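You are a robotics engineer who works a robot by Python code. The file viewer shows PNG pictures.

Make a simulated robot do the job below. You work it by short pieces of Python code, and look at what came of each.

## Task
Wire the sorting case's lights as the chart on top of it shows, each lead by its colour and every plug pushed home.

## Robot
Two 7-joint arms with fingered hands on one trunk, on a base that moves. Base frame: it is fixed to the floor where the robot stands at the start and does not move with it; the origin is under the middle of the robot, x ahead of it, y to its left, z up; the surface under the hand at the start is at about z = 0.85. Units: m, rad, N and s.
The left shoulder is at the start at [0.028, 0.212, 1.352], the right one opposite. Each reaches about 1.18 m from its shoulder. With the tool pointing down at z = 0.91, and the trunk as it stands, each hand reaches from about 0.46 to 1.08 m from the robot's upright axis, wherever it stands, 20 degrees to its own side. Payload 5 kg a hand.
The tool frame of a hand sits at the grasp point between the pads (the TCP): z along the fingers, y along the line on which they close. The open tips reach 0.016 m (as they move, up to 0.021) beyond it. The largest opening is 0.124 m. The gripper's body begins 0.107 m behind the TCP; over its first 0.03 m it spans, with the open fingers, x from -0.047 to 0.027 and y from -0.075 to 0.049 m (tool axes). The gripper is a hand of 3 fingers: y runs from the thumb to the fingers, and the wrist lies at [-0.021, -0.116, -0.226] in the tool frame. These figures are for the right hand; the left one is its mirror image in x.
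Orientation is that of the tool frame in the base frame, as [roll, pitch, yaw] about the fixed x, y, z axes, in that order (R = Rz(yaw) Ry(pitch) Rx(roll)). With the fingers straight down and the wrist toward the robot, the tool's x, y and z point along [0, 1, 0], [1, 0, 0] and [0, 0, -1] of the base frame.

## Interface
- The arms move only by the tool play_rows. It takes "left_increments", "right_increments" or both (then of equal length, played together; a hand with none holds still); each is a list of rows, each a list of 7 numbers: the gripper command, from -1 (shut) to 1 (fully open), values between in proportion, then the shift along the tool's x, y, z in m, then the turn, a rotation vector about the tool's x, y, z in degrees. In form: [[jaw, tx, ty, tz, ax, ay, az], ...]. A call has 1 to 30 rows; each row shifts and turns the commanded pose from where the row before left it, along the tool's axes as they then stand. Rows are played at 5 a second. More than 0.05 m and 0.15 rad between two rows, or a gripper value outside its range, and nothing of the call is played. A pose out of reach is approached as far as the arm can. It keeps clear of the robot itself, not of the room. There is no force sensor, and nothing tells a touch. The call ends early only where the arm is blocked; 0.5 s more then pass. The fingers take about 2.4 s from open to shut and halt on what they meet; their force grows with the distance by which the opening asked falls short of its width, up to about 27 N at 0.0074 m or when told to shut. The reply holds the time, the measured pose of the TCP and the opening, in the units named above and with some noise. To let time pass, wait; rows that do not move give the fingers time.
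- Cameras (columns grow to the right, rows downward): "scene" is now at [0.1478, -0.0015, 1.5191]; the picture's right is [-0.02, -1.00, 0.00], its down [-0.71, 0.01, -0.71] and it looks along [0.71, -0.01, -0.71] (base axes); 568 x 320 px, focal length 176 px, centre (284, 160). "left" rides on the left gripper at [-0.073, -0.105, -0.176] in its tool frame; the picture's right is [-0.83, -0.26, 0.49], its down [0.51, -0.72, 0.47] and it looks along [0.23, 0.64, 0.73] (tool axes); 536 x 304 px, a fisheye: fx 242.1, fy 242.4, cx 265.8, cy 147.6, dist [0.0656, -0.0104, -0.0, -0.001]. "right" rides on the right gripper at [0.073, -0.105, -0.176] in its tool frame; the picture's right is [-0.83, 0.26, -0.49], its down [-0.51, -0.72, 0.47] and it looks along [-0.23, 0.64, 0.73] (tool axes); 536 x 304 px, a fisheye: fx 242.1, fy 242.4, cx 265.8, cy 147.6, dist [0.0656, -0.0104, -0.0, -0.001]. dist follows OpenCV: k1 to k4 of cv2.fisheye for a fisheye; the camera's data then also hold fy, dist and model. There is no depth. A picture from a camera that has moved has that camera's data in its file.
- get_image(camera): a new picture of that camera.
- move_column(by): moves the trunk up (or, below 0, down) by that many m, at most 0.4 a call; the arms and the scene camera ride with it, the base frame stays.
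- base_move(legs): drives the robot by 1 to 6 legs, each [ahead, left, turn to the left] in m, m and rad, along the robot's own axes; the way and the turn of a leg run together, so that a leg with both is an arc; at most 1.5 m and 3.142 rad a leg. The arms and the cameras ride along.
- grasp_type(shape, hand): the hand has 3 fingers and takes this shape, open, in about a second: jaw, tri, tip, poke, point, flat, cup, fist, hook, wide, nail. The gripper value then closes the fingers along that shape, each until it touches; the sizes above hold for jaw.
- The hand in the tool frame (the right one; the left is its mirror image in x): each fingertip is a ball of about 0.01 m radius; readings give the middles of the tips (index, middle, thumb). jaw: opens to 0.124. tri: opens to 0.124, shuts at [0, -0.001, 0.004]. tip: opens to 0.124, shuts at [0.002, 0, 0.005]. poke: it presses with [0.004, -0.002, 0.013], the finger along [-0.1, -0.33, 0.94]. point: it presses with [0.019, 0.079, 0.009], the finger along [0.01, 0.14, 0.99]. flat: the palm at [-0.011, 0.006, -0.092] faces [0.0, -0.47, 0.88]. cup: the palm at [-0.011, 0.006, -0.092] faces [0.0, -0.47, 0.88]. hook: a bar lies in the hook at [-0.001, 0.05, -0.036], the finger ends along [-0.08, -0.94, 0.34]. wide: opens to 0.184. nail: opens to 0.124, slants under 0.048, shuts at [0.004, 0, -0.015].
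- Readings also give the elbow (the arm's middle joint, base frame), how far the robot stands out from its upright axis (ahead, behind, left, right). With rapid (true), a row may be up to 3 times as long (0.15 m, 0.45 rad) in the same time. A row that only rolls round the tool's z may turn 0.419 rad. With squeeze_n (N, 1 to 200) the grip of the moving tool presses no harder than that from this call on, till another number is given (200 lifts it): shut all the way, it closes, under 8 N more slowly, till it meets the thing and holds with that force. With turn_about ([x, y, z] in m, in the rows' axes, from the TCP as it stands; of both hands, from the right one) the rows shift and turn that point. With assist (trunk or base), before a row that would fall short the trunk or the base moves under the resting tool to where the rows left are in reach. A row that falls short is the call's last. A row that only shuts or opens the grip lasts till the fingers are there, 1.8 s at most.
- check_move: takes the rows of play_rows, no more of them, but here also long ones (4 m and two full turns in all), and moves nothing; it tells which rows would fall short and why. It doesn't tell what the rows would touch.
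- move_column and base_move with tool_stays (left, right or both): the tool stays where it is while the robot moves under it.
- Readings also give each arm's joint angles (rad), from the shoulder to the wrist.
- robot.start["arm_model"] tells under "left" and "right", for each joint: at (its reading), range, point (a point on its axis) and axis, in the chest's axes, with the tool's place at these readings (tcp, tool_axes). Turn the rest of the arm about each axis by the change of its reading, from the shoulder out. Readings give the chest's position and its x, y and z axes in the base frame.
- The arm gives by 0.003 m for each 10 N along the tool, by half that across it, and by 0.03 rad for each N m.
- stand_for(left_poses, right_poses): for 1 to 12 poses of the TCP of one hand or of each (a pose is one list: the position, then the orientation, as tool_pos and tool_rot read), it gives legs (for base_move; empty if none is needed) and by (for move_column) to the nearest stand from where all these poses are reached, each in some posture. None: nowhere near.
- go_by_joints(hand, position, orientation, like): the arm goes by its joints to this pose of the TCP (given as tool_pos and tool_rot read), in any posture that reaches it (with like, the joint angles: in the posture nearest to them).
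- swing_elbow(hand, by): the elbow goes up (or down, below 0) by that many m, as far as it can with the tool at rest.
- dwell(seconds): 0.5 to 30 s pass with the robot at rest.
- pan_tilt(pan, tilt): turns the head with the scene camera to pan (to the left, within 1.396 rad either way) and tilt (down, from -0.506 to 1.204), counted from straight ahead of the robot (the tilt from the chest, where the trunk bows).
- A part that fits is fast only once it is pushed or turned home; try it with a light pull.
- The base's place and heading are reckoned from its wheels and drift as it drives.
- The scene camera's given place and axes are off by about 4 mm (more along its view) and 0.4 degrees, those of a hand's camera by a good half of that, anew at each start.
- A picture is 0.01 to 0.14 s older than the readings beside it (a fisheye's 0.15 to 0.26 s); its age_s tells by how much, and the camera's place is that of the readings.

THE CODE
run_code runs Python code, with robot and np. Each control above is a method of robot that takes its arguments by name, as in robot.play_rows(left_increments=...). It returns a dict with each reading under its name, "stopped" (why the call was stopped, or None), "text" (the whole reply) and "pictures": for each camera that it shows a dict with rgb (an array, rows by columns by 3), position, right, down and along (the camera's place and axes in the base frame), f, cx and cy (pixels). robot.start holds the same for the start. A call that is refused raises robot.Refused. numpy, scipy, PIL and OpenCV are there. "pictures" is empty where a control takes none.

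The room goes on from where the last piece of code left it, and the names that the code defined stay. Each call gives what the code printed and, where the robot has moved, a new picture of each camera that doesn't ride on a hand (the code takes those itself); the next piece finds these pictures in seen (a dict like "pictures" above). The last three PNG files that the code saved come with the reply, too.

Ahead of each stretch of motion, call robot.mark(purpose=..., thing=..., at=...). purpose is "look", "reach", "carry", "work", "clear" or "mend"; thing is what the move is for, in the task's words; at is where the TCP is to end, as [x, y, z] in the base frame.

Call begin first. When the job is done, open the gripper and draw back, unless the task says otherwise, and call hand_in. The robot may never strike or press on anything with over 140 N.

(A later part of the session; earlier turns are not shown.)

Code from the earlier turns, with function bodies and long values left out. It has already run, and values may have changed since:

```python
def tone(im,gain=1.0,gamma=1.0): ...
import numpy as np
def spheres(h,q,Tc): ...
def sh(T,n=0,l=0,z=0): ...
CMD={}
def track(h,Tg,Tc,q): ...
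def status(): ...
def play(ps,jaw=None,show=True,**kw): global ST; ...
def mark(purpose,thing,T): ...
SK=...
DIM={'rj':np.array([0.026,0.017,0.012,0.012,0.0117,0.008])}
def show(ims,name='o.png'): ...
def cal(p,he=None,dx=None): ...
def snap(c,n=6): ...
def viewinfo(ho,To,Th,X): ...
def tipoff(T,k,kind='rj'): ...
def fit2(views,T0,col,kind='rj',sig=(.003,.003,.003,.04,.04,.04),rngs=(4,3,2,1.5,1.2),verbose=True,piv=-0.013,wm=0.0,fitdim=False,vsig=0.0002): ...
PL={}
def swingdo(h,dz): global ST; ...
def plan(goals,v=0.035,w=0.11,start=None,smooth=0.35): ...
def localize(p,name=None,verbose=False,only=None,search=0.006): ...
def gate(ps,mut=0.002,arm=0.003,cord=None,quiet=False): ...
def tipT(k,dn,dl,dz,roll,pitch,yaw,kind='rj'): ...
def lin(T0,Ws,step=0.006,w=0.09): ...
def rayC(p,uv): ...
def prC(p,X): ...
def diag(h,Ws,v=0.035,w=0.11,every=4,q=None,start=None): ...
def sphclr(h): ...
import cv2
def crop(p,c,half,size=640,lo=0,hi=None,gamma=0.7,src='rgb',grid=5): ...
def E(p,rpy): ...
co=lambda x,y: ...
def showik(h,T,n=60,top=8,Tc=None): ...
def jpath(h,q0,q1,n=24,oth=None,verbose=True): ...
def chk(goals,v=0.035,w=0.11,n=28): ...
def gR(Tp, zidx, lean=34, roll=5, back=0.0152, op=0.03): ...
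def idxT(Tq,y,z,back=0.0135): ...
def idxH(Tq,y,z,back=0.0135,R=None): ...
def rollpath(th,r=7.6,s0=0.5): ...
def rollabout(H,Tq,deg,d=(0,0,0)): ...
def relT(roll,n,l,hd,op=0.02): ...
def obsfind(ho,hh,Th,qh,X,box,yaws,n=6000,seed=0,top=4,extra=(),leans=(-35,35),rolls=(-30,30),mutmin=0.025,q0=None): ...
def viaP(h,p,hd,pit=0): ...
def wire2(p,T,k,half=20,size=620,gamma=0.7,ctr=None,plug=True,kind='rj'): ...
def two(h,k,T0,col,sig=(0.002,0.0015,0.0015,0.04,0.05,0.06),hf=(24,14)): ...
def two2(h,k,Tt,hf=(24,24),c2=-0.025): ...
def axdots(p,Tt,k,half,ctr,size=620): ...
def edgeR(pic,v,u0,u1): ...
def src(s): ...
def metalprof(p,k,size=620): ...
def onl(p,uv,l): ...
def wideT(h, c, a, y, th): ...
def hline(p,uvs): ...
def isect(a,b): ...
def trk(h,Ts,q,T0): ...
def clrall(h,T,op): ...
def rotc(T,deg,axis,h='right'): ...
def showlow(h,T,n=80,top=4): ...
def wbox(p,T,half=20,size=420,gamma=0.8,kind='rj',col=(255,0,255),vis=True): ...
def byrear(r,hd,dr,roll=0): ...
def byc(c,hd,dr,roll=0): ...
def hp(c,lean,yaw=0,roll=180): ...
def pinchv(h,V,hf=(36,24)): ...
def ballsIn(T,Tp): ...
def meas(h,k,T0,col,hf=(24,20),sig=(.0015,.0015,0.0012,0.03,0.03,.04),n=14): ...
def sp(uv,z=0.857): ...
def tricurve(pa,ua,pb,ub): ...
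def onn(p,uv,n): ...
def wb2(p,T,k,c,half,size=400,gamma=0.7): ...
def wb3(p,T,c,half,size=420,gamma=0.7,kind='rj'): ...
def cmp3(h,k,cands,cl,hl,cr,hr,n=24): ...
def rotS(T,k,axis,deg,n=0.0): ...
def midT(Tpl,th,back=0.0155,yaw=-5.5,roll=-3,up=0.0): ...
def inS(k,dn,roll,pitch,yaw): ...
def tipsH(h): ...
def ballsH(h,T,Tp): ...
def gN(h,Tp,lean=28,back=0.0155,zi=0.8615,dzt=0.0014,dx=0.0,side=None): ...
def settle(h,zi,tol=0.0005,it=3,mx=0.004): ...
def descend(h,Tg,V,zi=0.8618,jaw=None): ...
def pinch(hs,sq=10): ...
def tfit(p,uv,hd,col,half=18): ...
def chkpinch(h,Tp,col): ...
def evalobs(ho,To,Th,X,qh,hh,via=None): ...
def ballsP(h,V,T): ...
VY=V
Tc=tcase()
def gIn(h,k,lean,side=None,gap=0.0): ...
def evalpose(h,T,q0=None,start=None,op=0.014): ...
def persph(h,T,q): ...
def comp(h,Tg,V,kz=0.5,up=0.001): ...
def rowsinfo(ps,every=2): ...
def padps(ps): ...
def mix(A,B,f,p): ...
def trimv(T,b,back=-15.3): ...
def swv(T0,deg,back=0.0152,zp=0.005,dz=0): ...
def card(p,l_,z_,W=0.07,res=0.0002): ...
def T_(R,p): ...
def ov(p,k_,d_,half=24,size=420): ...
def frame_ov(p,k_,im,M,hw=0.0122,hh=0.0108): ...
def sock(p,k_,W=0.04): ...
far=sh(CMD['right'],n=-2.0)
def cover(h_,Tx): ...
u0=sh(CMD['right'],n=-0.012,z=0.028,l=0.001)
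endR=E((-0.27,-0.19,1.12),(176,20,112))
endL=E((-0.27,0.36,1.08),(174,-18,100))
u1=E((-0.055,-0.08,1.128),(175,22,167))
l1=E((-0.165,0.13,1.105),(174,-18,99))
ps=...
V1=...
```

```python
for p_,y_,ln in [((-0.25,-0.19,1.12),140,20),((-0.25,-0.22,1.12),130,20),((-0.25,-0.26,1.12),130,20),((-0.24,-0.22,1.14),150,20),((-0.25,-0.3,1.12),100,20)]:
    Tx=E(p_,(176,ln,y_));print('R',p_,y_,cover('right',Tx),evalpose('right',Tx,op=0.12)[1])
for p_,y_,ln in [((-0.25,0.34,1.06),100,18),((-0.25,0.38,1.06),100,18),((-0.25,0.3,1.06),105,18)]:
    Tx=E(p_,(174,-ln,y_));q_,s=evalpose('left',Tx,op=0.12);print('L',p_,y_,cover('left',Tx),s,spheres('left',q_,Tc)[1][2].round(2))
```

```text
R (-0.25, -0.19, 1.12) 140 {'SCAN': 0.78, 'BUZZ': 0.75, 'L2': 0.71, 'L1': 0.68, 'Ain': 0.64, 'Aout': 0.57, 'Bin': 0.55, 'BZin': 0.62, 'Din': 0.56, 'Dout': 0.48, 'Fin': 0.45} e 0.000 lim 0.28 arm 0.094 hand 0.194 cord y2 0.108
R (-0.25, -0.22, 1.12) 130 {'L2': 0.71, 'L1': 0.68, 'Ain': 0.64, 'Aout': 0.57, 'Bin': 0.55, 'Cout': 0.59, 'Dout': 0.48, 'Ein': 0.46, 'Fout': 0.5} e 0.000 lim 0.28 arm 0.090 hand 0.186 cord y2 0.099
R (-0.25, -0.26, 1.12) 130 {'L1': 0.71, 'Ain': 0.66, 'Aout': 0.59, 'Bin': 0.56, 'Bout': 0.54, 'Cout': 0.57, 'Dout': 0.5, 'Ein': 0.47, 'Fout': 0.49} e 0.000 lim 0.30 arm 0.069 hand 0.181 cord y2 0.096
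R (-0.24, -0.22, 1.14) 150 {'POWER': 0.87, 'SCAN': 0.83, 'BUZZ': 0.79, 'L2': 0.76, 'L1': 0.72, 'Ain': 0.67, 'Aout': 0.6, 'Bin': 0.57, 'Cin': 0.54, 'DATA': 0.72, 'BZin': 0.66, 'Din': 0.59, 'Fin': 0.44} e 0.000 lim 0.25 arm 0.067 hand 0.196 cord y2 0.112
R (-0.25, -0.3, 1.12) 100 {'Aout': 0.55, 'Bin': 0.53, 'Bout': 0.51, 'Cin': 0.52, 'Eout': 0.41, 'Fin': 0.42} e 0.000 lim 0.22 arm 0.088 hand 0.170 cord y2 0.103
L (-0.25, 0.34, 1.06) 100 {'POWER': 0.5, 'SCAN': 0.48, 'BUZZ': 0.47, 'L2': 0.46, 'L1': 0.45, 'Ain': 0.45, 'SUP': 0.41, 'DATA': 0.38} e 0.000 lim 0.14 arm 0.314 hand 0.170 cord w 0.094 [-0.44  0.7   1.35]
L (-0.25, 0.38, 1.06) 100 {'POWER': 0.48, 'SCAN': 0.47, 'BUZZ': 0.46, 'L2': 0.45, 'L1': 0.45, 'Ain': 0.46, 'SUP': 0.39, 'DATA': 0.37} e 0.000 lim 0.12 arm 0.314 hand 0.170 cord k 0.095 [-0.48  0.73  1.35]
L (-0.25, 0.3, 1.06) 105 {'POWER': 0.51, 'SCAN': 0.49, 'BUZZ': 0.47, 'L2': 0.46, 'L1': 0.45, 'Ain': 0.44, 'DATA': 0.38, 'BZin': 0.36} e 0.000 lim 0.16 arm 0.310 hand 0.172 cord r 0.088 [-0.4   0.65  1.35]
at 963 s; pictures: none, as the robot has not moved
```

```python
endR=E((-0.255,-0.26,1.12),(176,20,127));endL=E((-0.255,0.33,1.065),(174,-18,102))
ps=padps({'right':plan({'right':[mix(CMD['right'],endR,0.4,(-0.15,-0.14,1.135)),endR]},0.032,0.1)['right'],'left':plan({'left':[mix(CMD['left'],endL,0.4,(-0.23,0.2,1.095)),endL]},0.03,0.1)['left']})
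if gate(ps,mut=0.03,arm=0.04,cord=0.03):
    mark('clear','the wired sorting case',endR)
    play(ps,show=False,jaw={'left':1,'right':1});status();print(sphclr('right'))
    V2={x:localize(snap(x,24)) for x in ('left','right')};S2=cal(snap('scene',16));print([V2[x]['dx'].round(4) for x in V2])
    show([cv2.resize(tone(V2[x]['rgb'],1.6,0.8).astype(np.uint8),None,fx=1.5,fy=1.5) for x in ('left','right')],'a.png')
    show([crop(S2,(295,165),125,1100,gamma=0.75)[0]],'b.png')
```

```text
rows 13 {'right': [0.075, 0.078, 0.291, 0.0], 'left': [0.244, 0.126, 0.126, 0.0]} mut 0.090 cord {'right': 0.037, 'left': 0.072} OK
t 966.3
 left at [-0.2513  0.332   1.0632] off [ 3.7  2.  -1.8] mm [ 0.2 -0.4  0.2] deg open 0.1157 clr 0.314/0.200 q [ 1.9   0.96 -1.9   2.37  0.73 -1.75  1.63] tips [[-0.2, 70.2, 3.1], [0.3, -71.5, 2.4]]
 right at [-0.2532 -0.2608  1.1169] off [ 1.8 -0.8 -3.1] mm [-0.1  0.  -0. ] deg open 0.1164 clr 0.076/0.192 q [ 0.61  0.55  0.12  2.18  0.84 -1.72 -0.52] tips [[0.3, 69.0, 3.6], [0.0, -71.9, 2.2]]
[256. 179.  83. 107.  78.  76. 113. 109. 182. 168.]
[array([ 0.    ,  0.0001,  0.0002, -0.0001,  0.0001, -0.0003]), array([ 0.0004,  0.0003,  0.    , -0.0001,  0.0001,  0.0001])]
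at 985 s; pictures: scene, a.png, b.png
```

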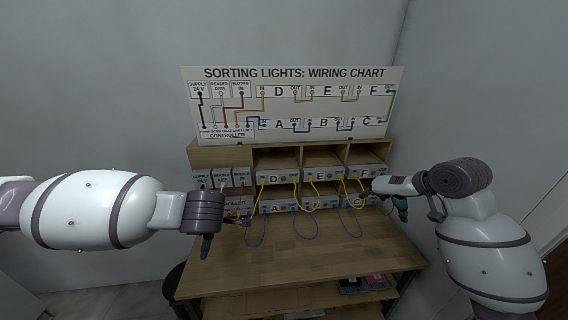

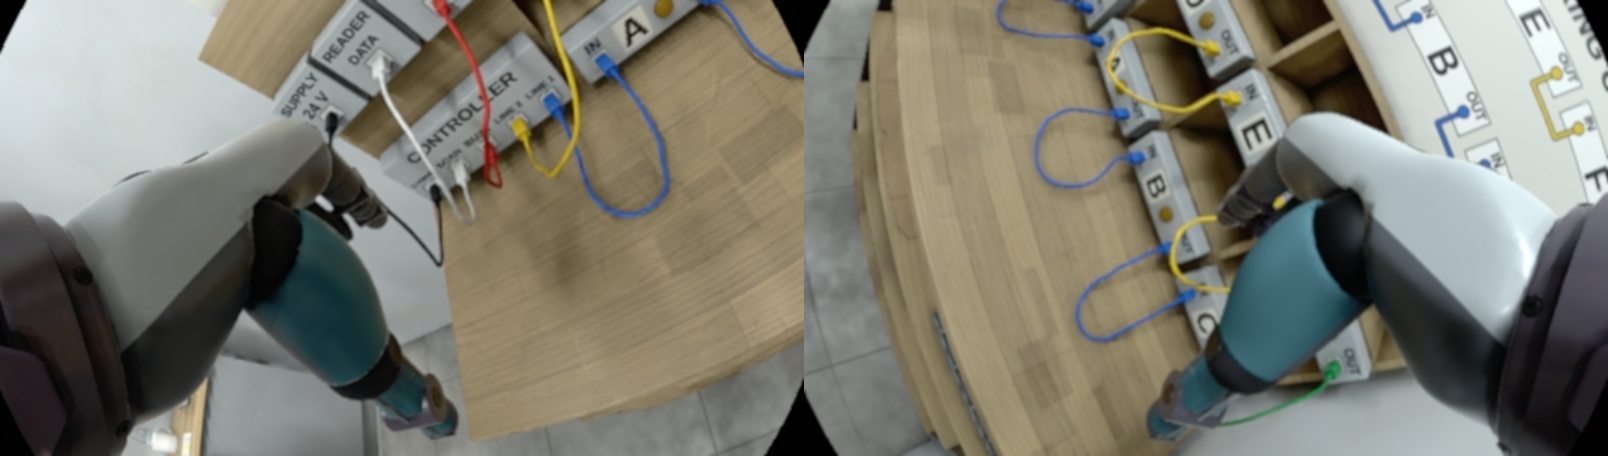

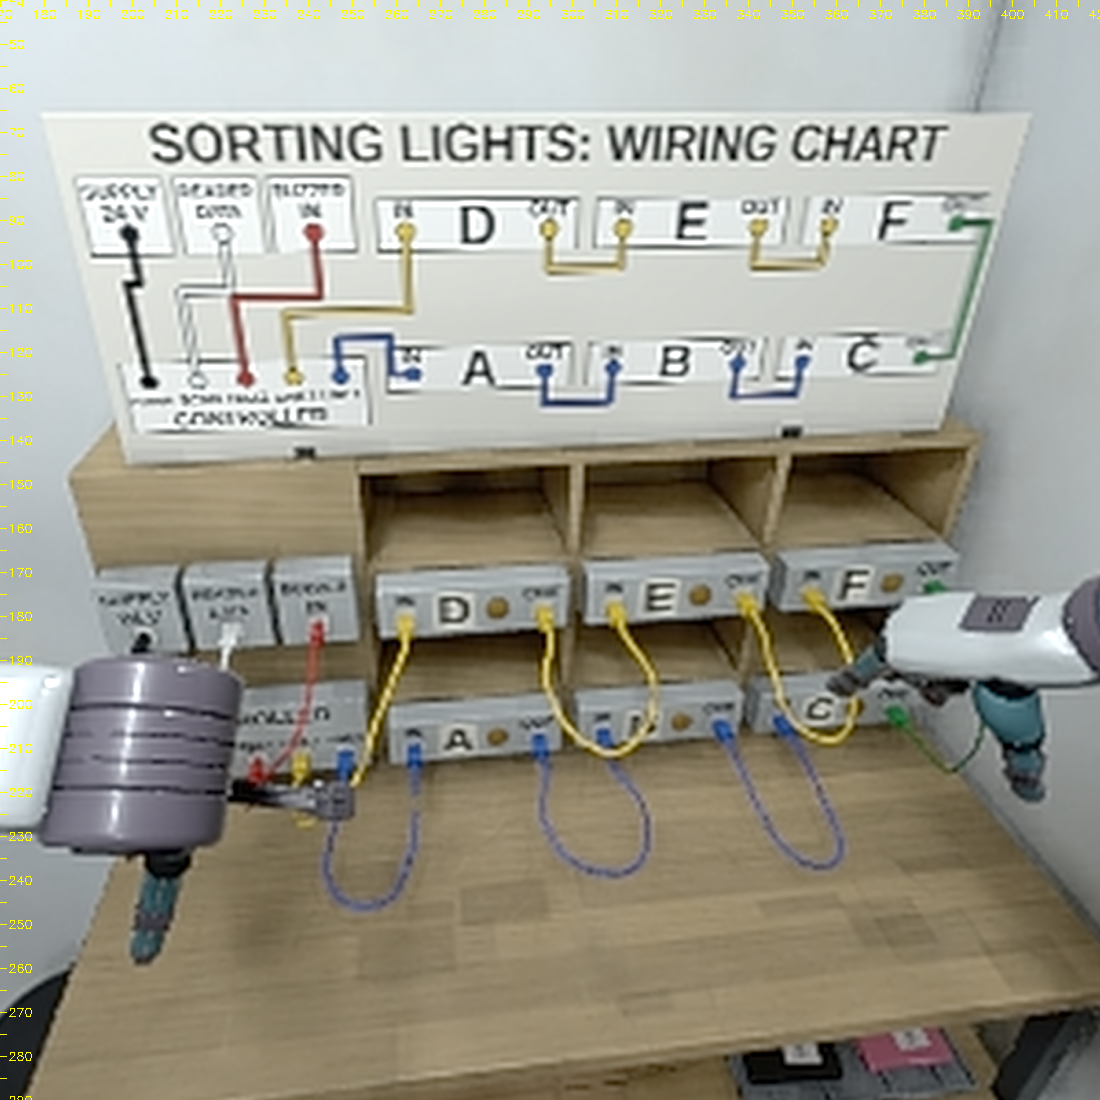

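```python
print(DIM)
COL={'SUP':'black','POWER':'black','DATA':'white','SCAN':'white','BZin':'red','BUZZ':'red','Din':'yellow','L2':'yellow','Dout':'yellow','Ein':'yellow','Eout':'yellow','Fin':'yellow','L1':'blue','Ain':'blue','Aout':'blue','Bin':'blue','Bout':'blue','Cin':'blue','Cout':'green','Fout':'green'}
print({k_:(v[1:] if not isinstance(v,np.ndarray) else '') for k_,v in PL.items()} if False else list(PL.keys()))
views={'POWER':V2['left'],'SCAN':V2['left'],'BUZZ':V1['right'],'L2':V2['left'],'L1':V2['left'],'Ain':V1['left'],'SUP':V2['left'],'DATA':V2['left'],'BZin':V1['right'],'Din':V1['left'],'Dout':V1['left'],'Ein':V2['right'],'Aout':V1['right'],'Bin':V1['right'],'Bout':V2['right'],'Cin':V2['right'],'Cout':VY['right'],'Fout':V2['right'],'Eout':VY['right'],'Fin':VY['right']}
ims=[]
for k_,p in views.items():
    X_=np.array([-0.01,*SK[k_]]);c=prC(p,X_)[0];D_=np.linalg.norm(rayC(p,c)[0]-X_)
    im=crop(p,c,max(8,int(0.026/D_*245)),300,gamma=0.75)[0].copy();cv2.putText(im,k_,(90,290),0,0.8,(255,0,255),2);ims.append(im)
    if COL[k_] in ('blue','yellow'):
        try:
            Tq=fit2([p],tipT(k_,11.5,0,0,0,0,0),COL[k_],'rj',sig=(.003,.0002,0.0002,0.01,0.01,.01),rngs=(2,1.5,1.2),wm=0.6,verbose=False);print(k_,round(D_,2),tipoff(Tq,k_,'rj'))
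        except Exception as e:print(k_,'nofit')
show([np.vstack(ims[i::5]) for i in range(5)],'a.png')
```

```text
{'rj': array([0.0255, 0.0158, 0.0132, 0.012 , 0.0115, 0.008 ]), 'hd': array([0.0272, 0.016 , 0.01  , 0.009 , 0.012 , 0.0045]), 'dc': array([0.0275, 0.011 , 0.011 , 0.01  , 0.0055, 0.0055]), 'aj': array([0.025 , 0.011 , 0.011 , 0.014 , 0.0035, 0.0035])}
['blue1L', 'blue1R', 'yel1L', 'yel1R', 'redL', 'redR', 'yel2L', 'yel2R', 'blue3L', 'blue3R', 'yel3L', 'yel3R', 'grnL', 'blkL', 'blkR', 'whtL', 'whtR', 'grnR']
L2 0.46 [11.23  0.14 -0.02]
L1 0.45 [10.88  0.25 -0.01]
Ain 0.45 [10.59  0.19  0.03]
Din 0.34 [10.    0.2   0.12]
Dout 0.3 [10.85  0.18 -0.05]
Ein 0.47 [10.64  0.02 -0.11]
Aout 0.44 [10.22  0.24  0.06]
Bin 0.41 [10.82  0.02 -0.04]
Bout 0.54 [11.3   0.02  0.04]
Cin 0.54 [12.25  0.06 -0.01]
Eout 0.21 [11.54 -0.03  0.12]
Fin 0.22 [11.67 -0.4   0.09]
at 985 s; pictures: a.png
```

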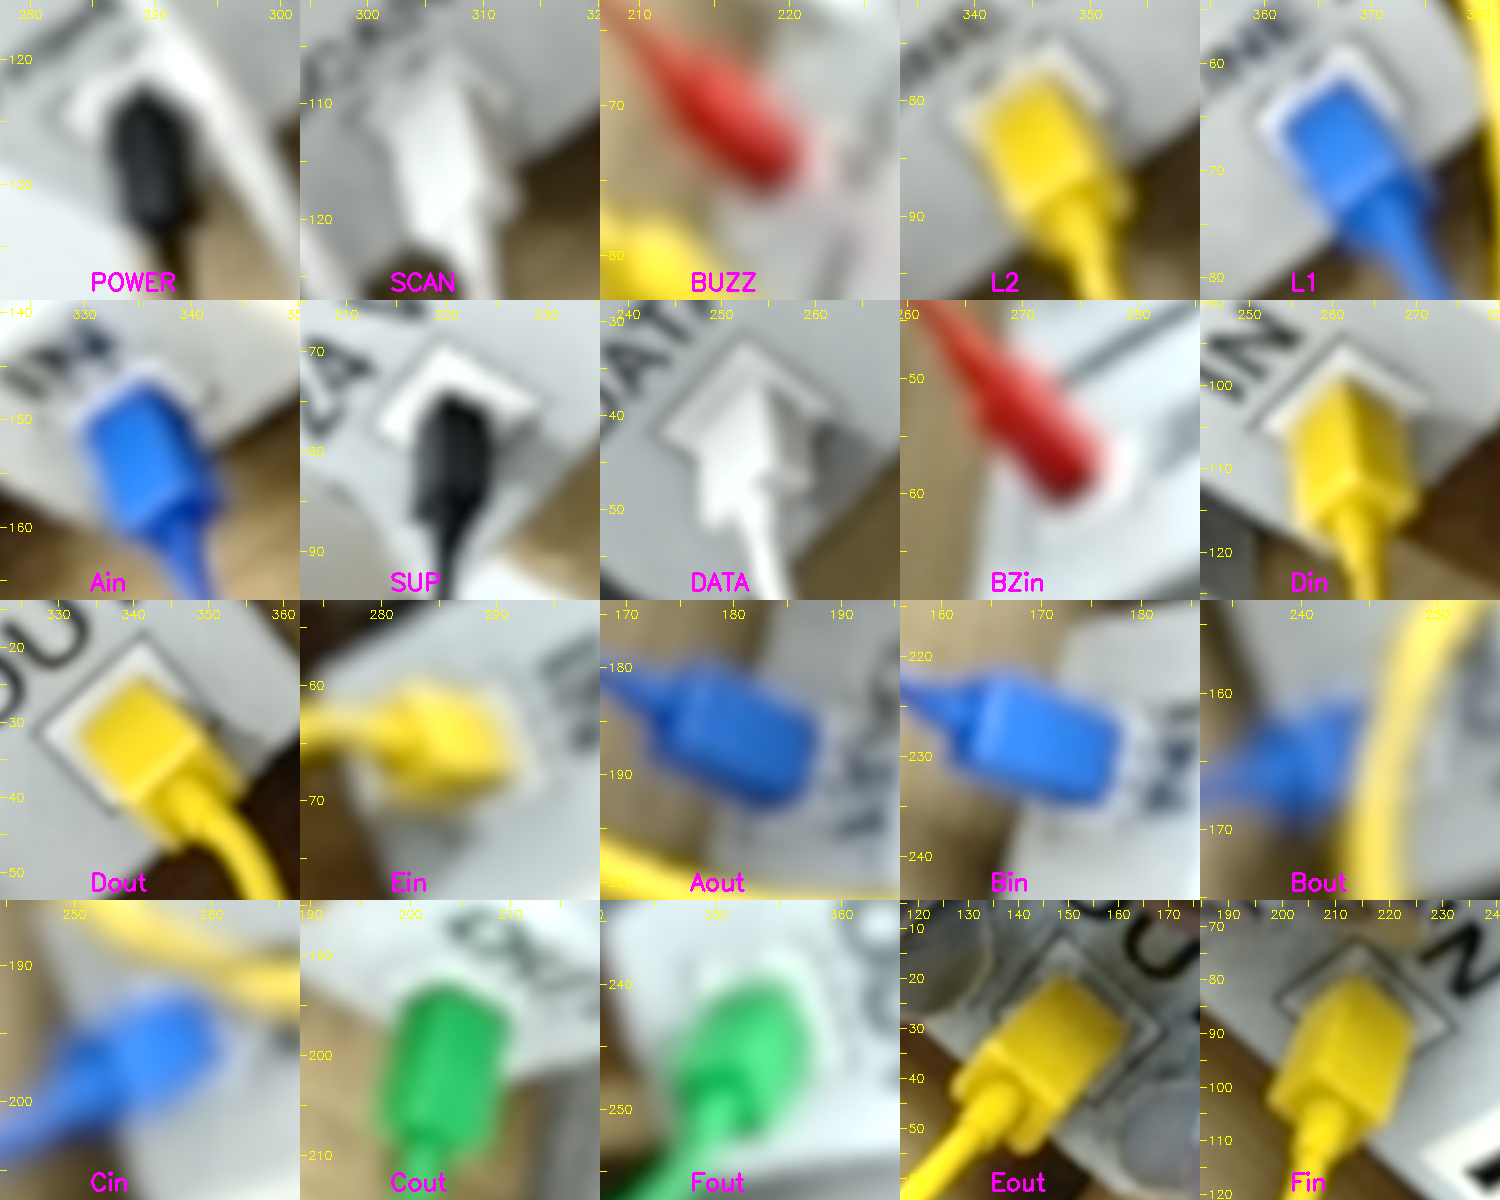

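```python
p=V1['right'];print(p['dx'].round(4))
for k_ in ('Din','Dout','L1','L2','Ain','Aout','Bin'):
    for nm,pp_ in (('V1R',V1['right']),('V1L',V1['left']),('V2L',V2['left']),('V2R',V2['right'])):
        X_=np.array([-0.01,*SK[k_]]);c=prC(pp_,X_)[0]
        if not(15<c[0]<520 and 12<c[1]<290):continue
        o=rayC(pp_,c)[0];d_=(o-X_)/np.linalg.norm(o-X_)
        try:
            Tq=fit2([pp_],tipT(k_,11.5,0,0,0,0,0),COL[k_],'rj',sig=(.003,.0002,0.0002,0.01,0.01,.01),rngs=(2,1.5,1.2),wm=0.6,verbose=False);print(k_,nm,'side %.2f'%np.sqrt(1-d_[0]**2),'D %.2f'%np.linalg.norm(o-X_),tipoff(Tq,k_,'rj')[0])
        except Exception as e:pass
show([np.vstack([ov(p,'Din',d_,14),ov(V1['left'],'Din',d_,16)]) for d_ in (12,10,8)]+[np.vstack([crop(q_,prC(q_,np.array([-0.011,*SK['Din']]))[0],hf_,420,gamma=0.7)[0] for q_,hf_ in ((p,14),(V1['left'],16))])],'a.png')
def sock2(p,k_,W=0.04):
    im=sock(p,k_,W);cv2.putText(im,k_,(10,390),0,0.8,(255,0,255),2);return im
show([sock2(V1['left'],'Din'),sock2(V1['left'],'Dout'),sock2(V1['right'],'Din'),sock2(V1['right'],'Dout')],'b.png')
```

```text
[-0.0004  0.0002  0.0001 -0.0001 -0.0001  0.    ]
Din V1R side 0.88 D 0.41 10.28
Din V1L side 0.65 D 0.34 10.0
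Dout V1R side 0.78 D 0.31 11.18
Dout V1L side 0.54 D 0.30 10.85
Dout V2R side 0.57 D 0.50 9.11
L1 V1R side 0.94 D 0.56 9.63
L1 V1L side 0.85 D 0.48 10.45
L1 V2L side 0.67 D 0.45 10.88
L2 V1R side 0.95 D 0.60 9.93
L2 V1L side 0.86 D 0.51 10.95
L2 V2L side 0.68 D 0.46 11.23
Ain V1R side 0.92 D 0.51 10.03
Ain V1L side 0.83 D 0.45 10.59
Ain V2L side 0.67 D 0.45 10.81
Ain V2R side 0.78 D 0.66 10.09
Aout V1R side 0.90 D 0.44 10.22
Aout V1L side 0.80 D 0.43 10.55
Aout V2R side 0.71 D 0.59 10.92
Bin V1R side 0.88 D 0.41 10.82
Bin V1L side 0.81 D 0.43 10.66
Bin V2R side 0.68 D 0.56 10.83
at 985 s; pictures: a.png, b.png
```

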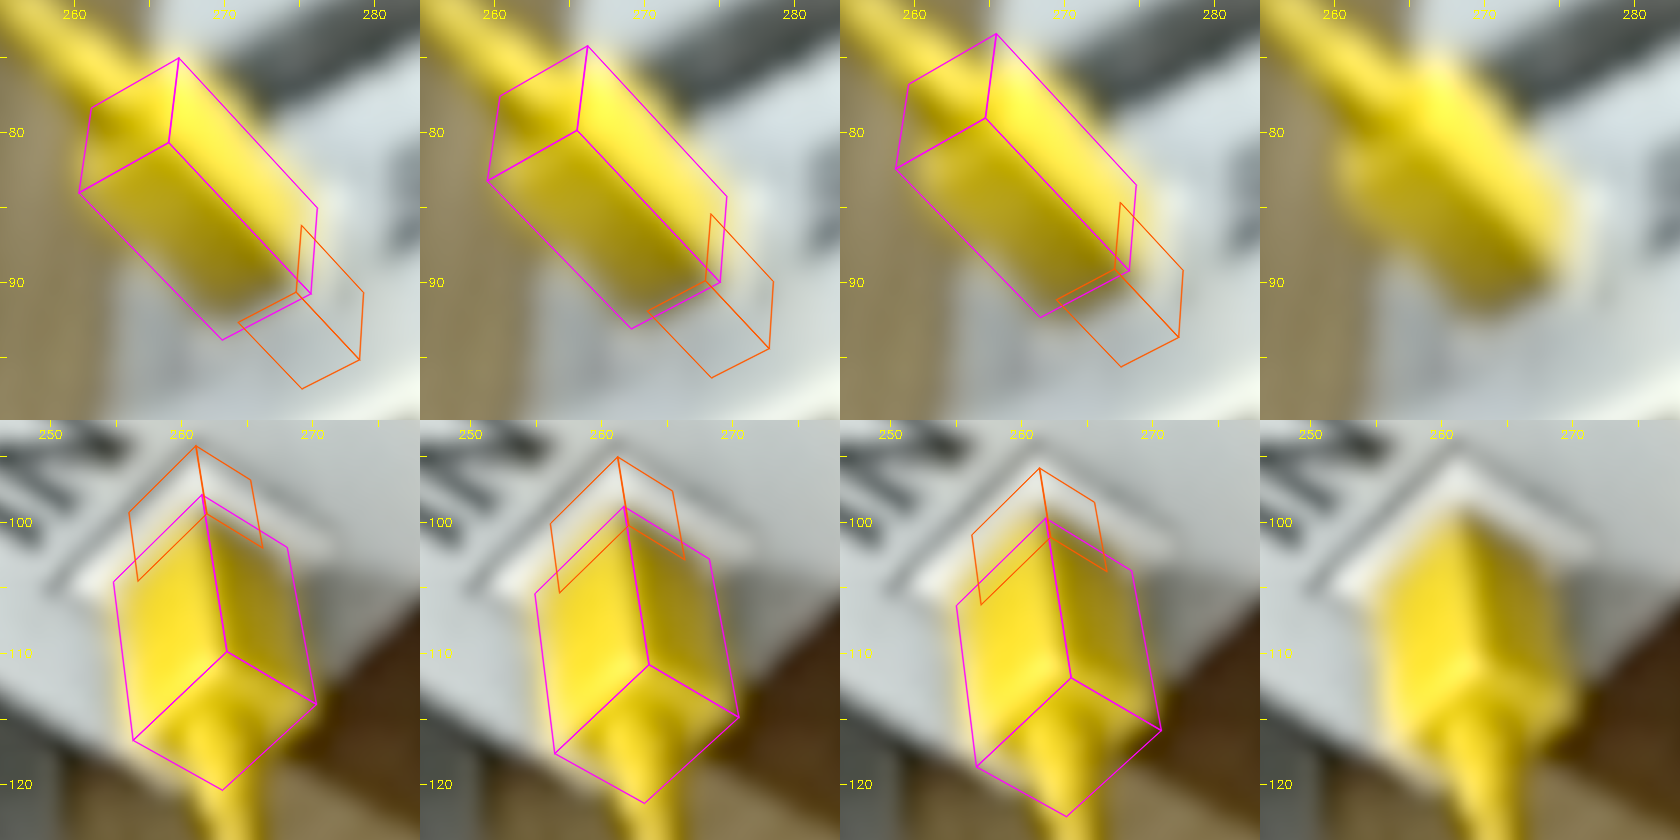

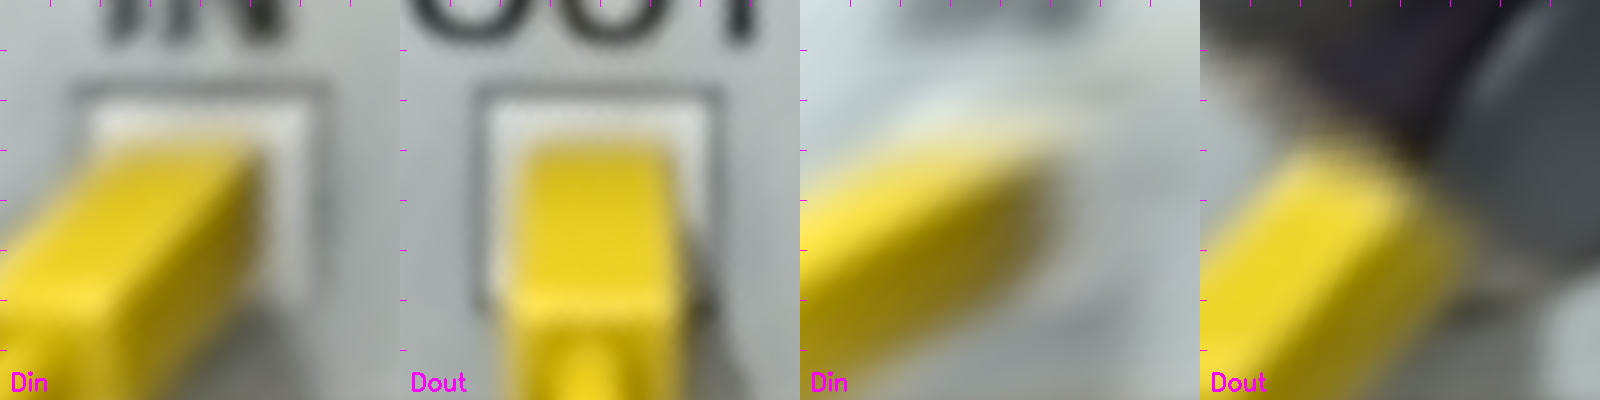

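Request:
hand_in()

```text
Handed in.
```

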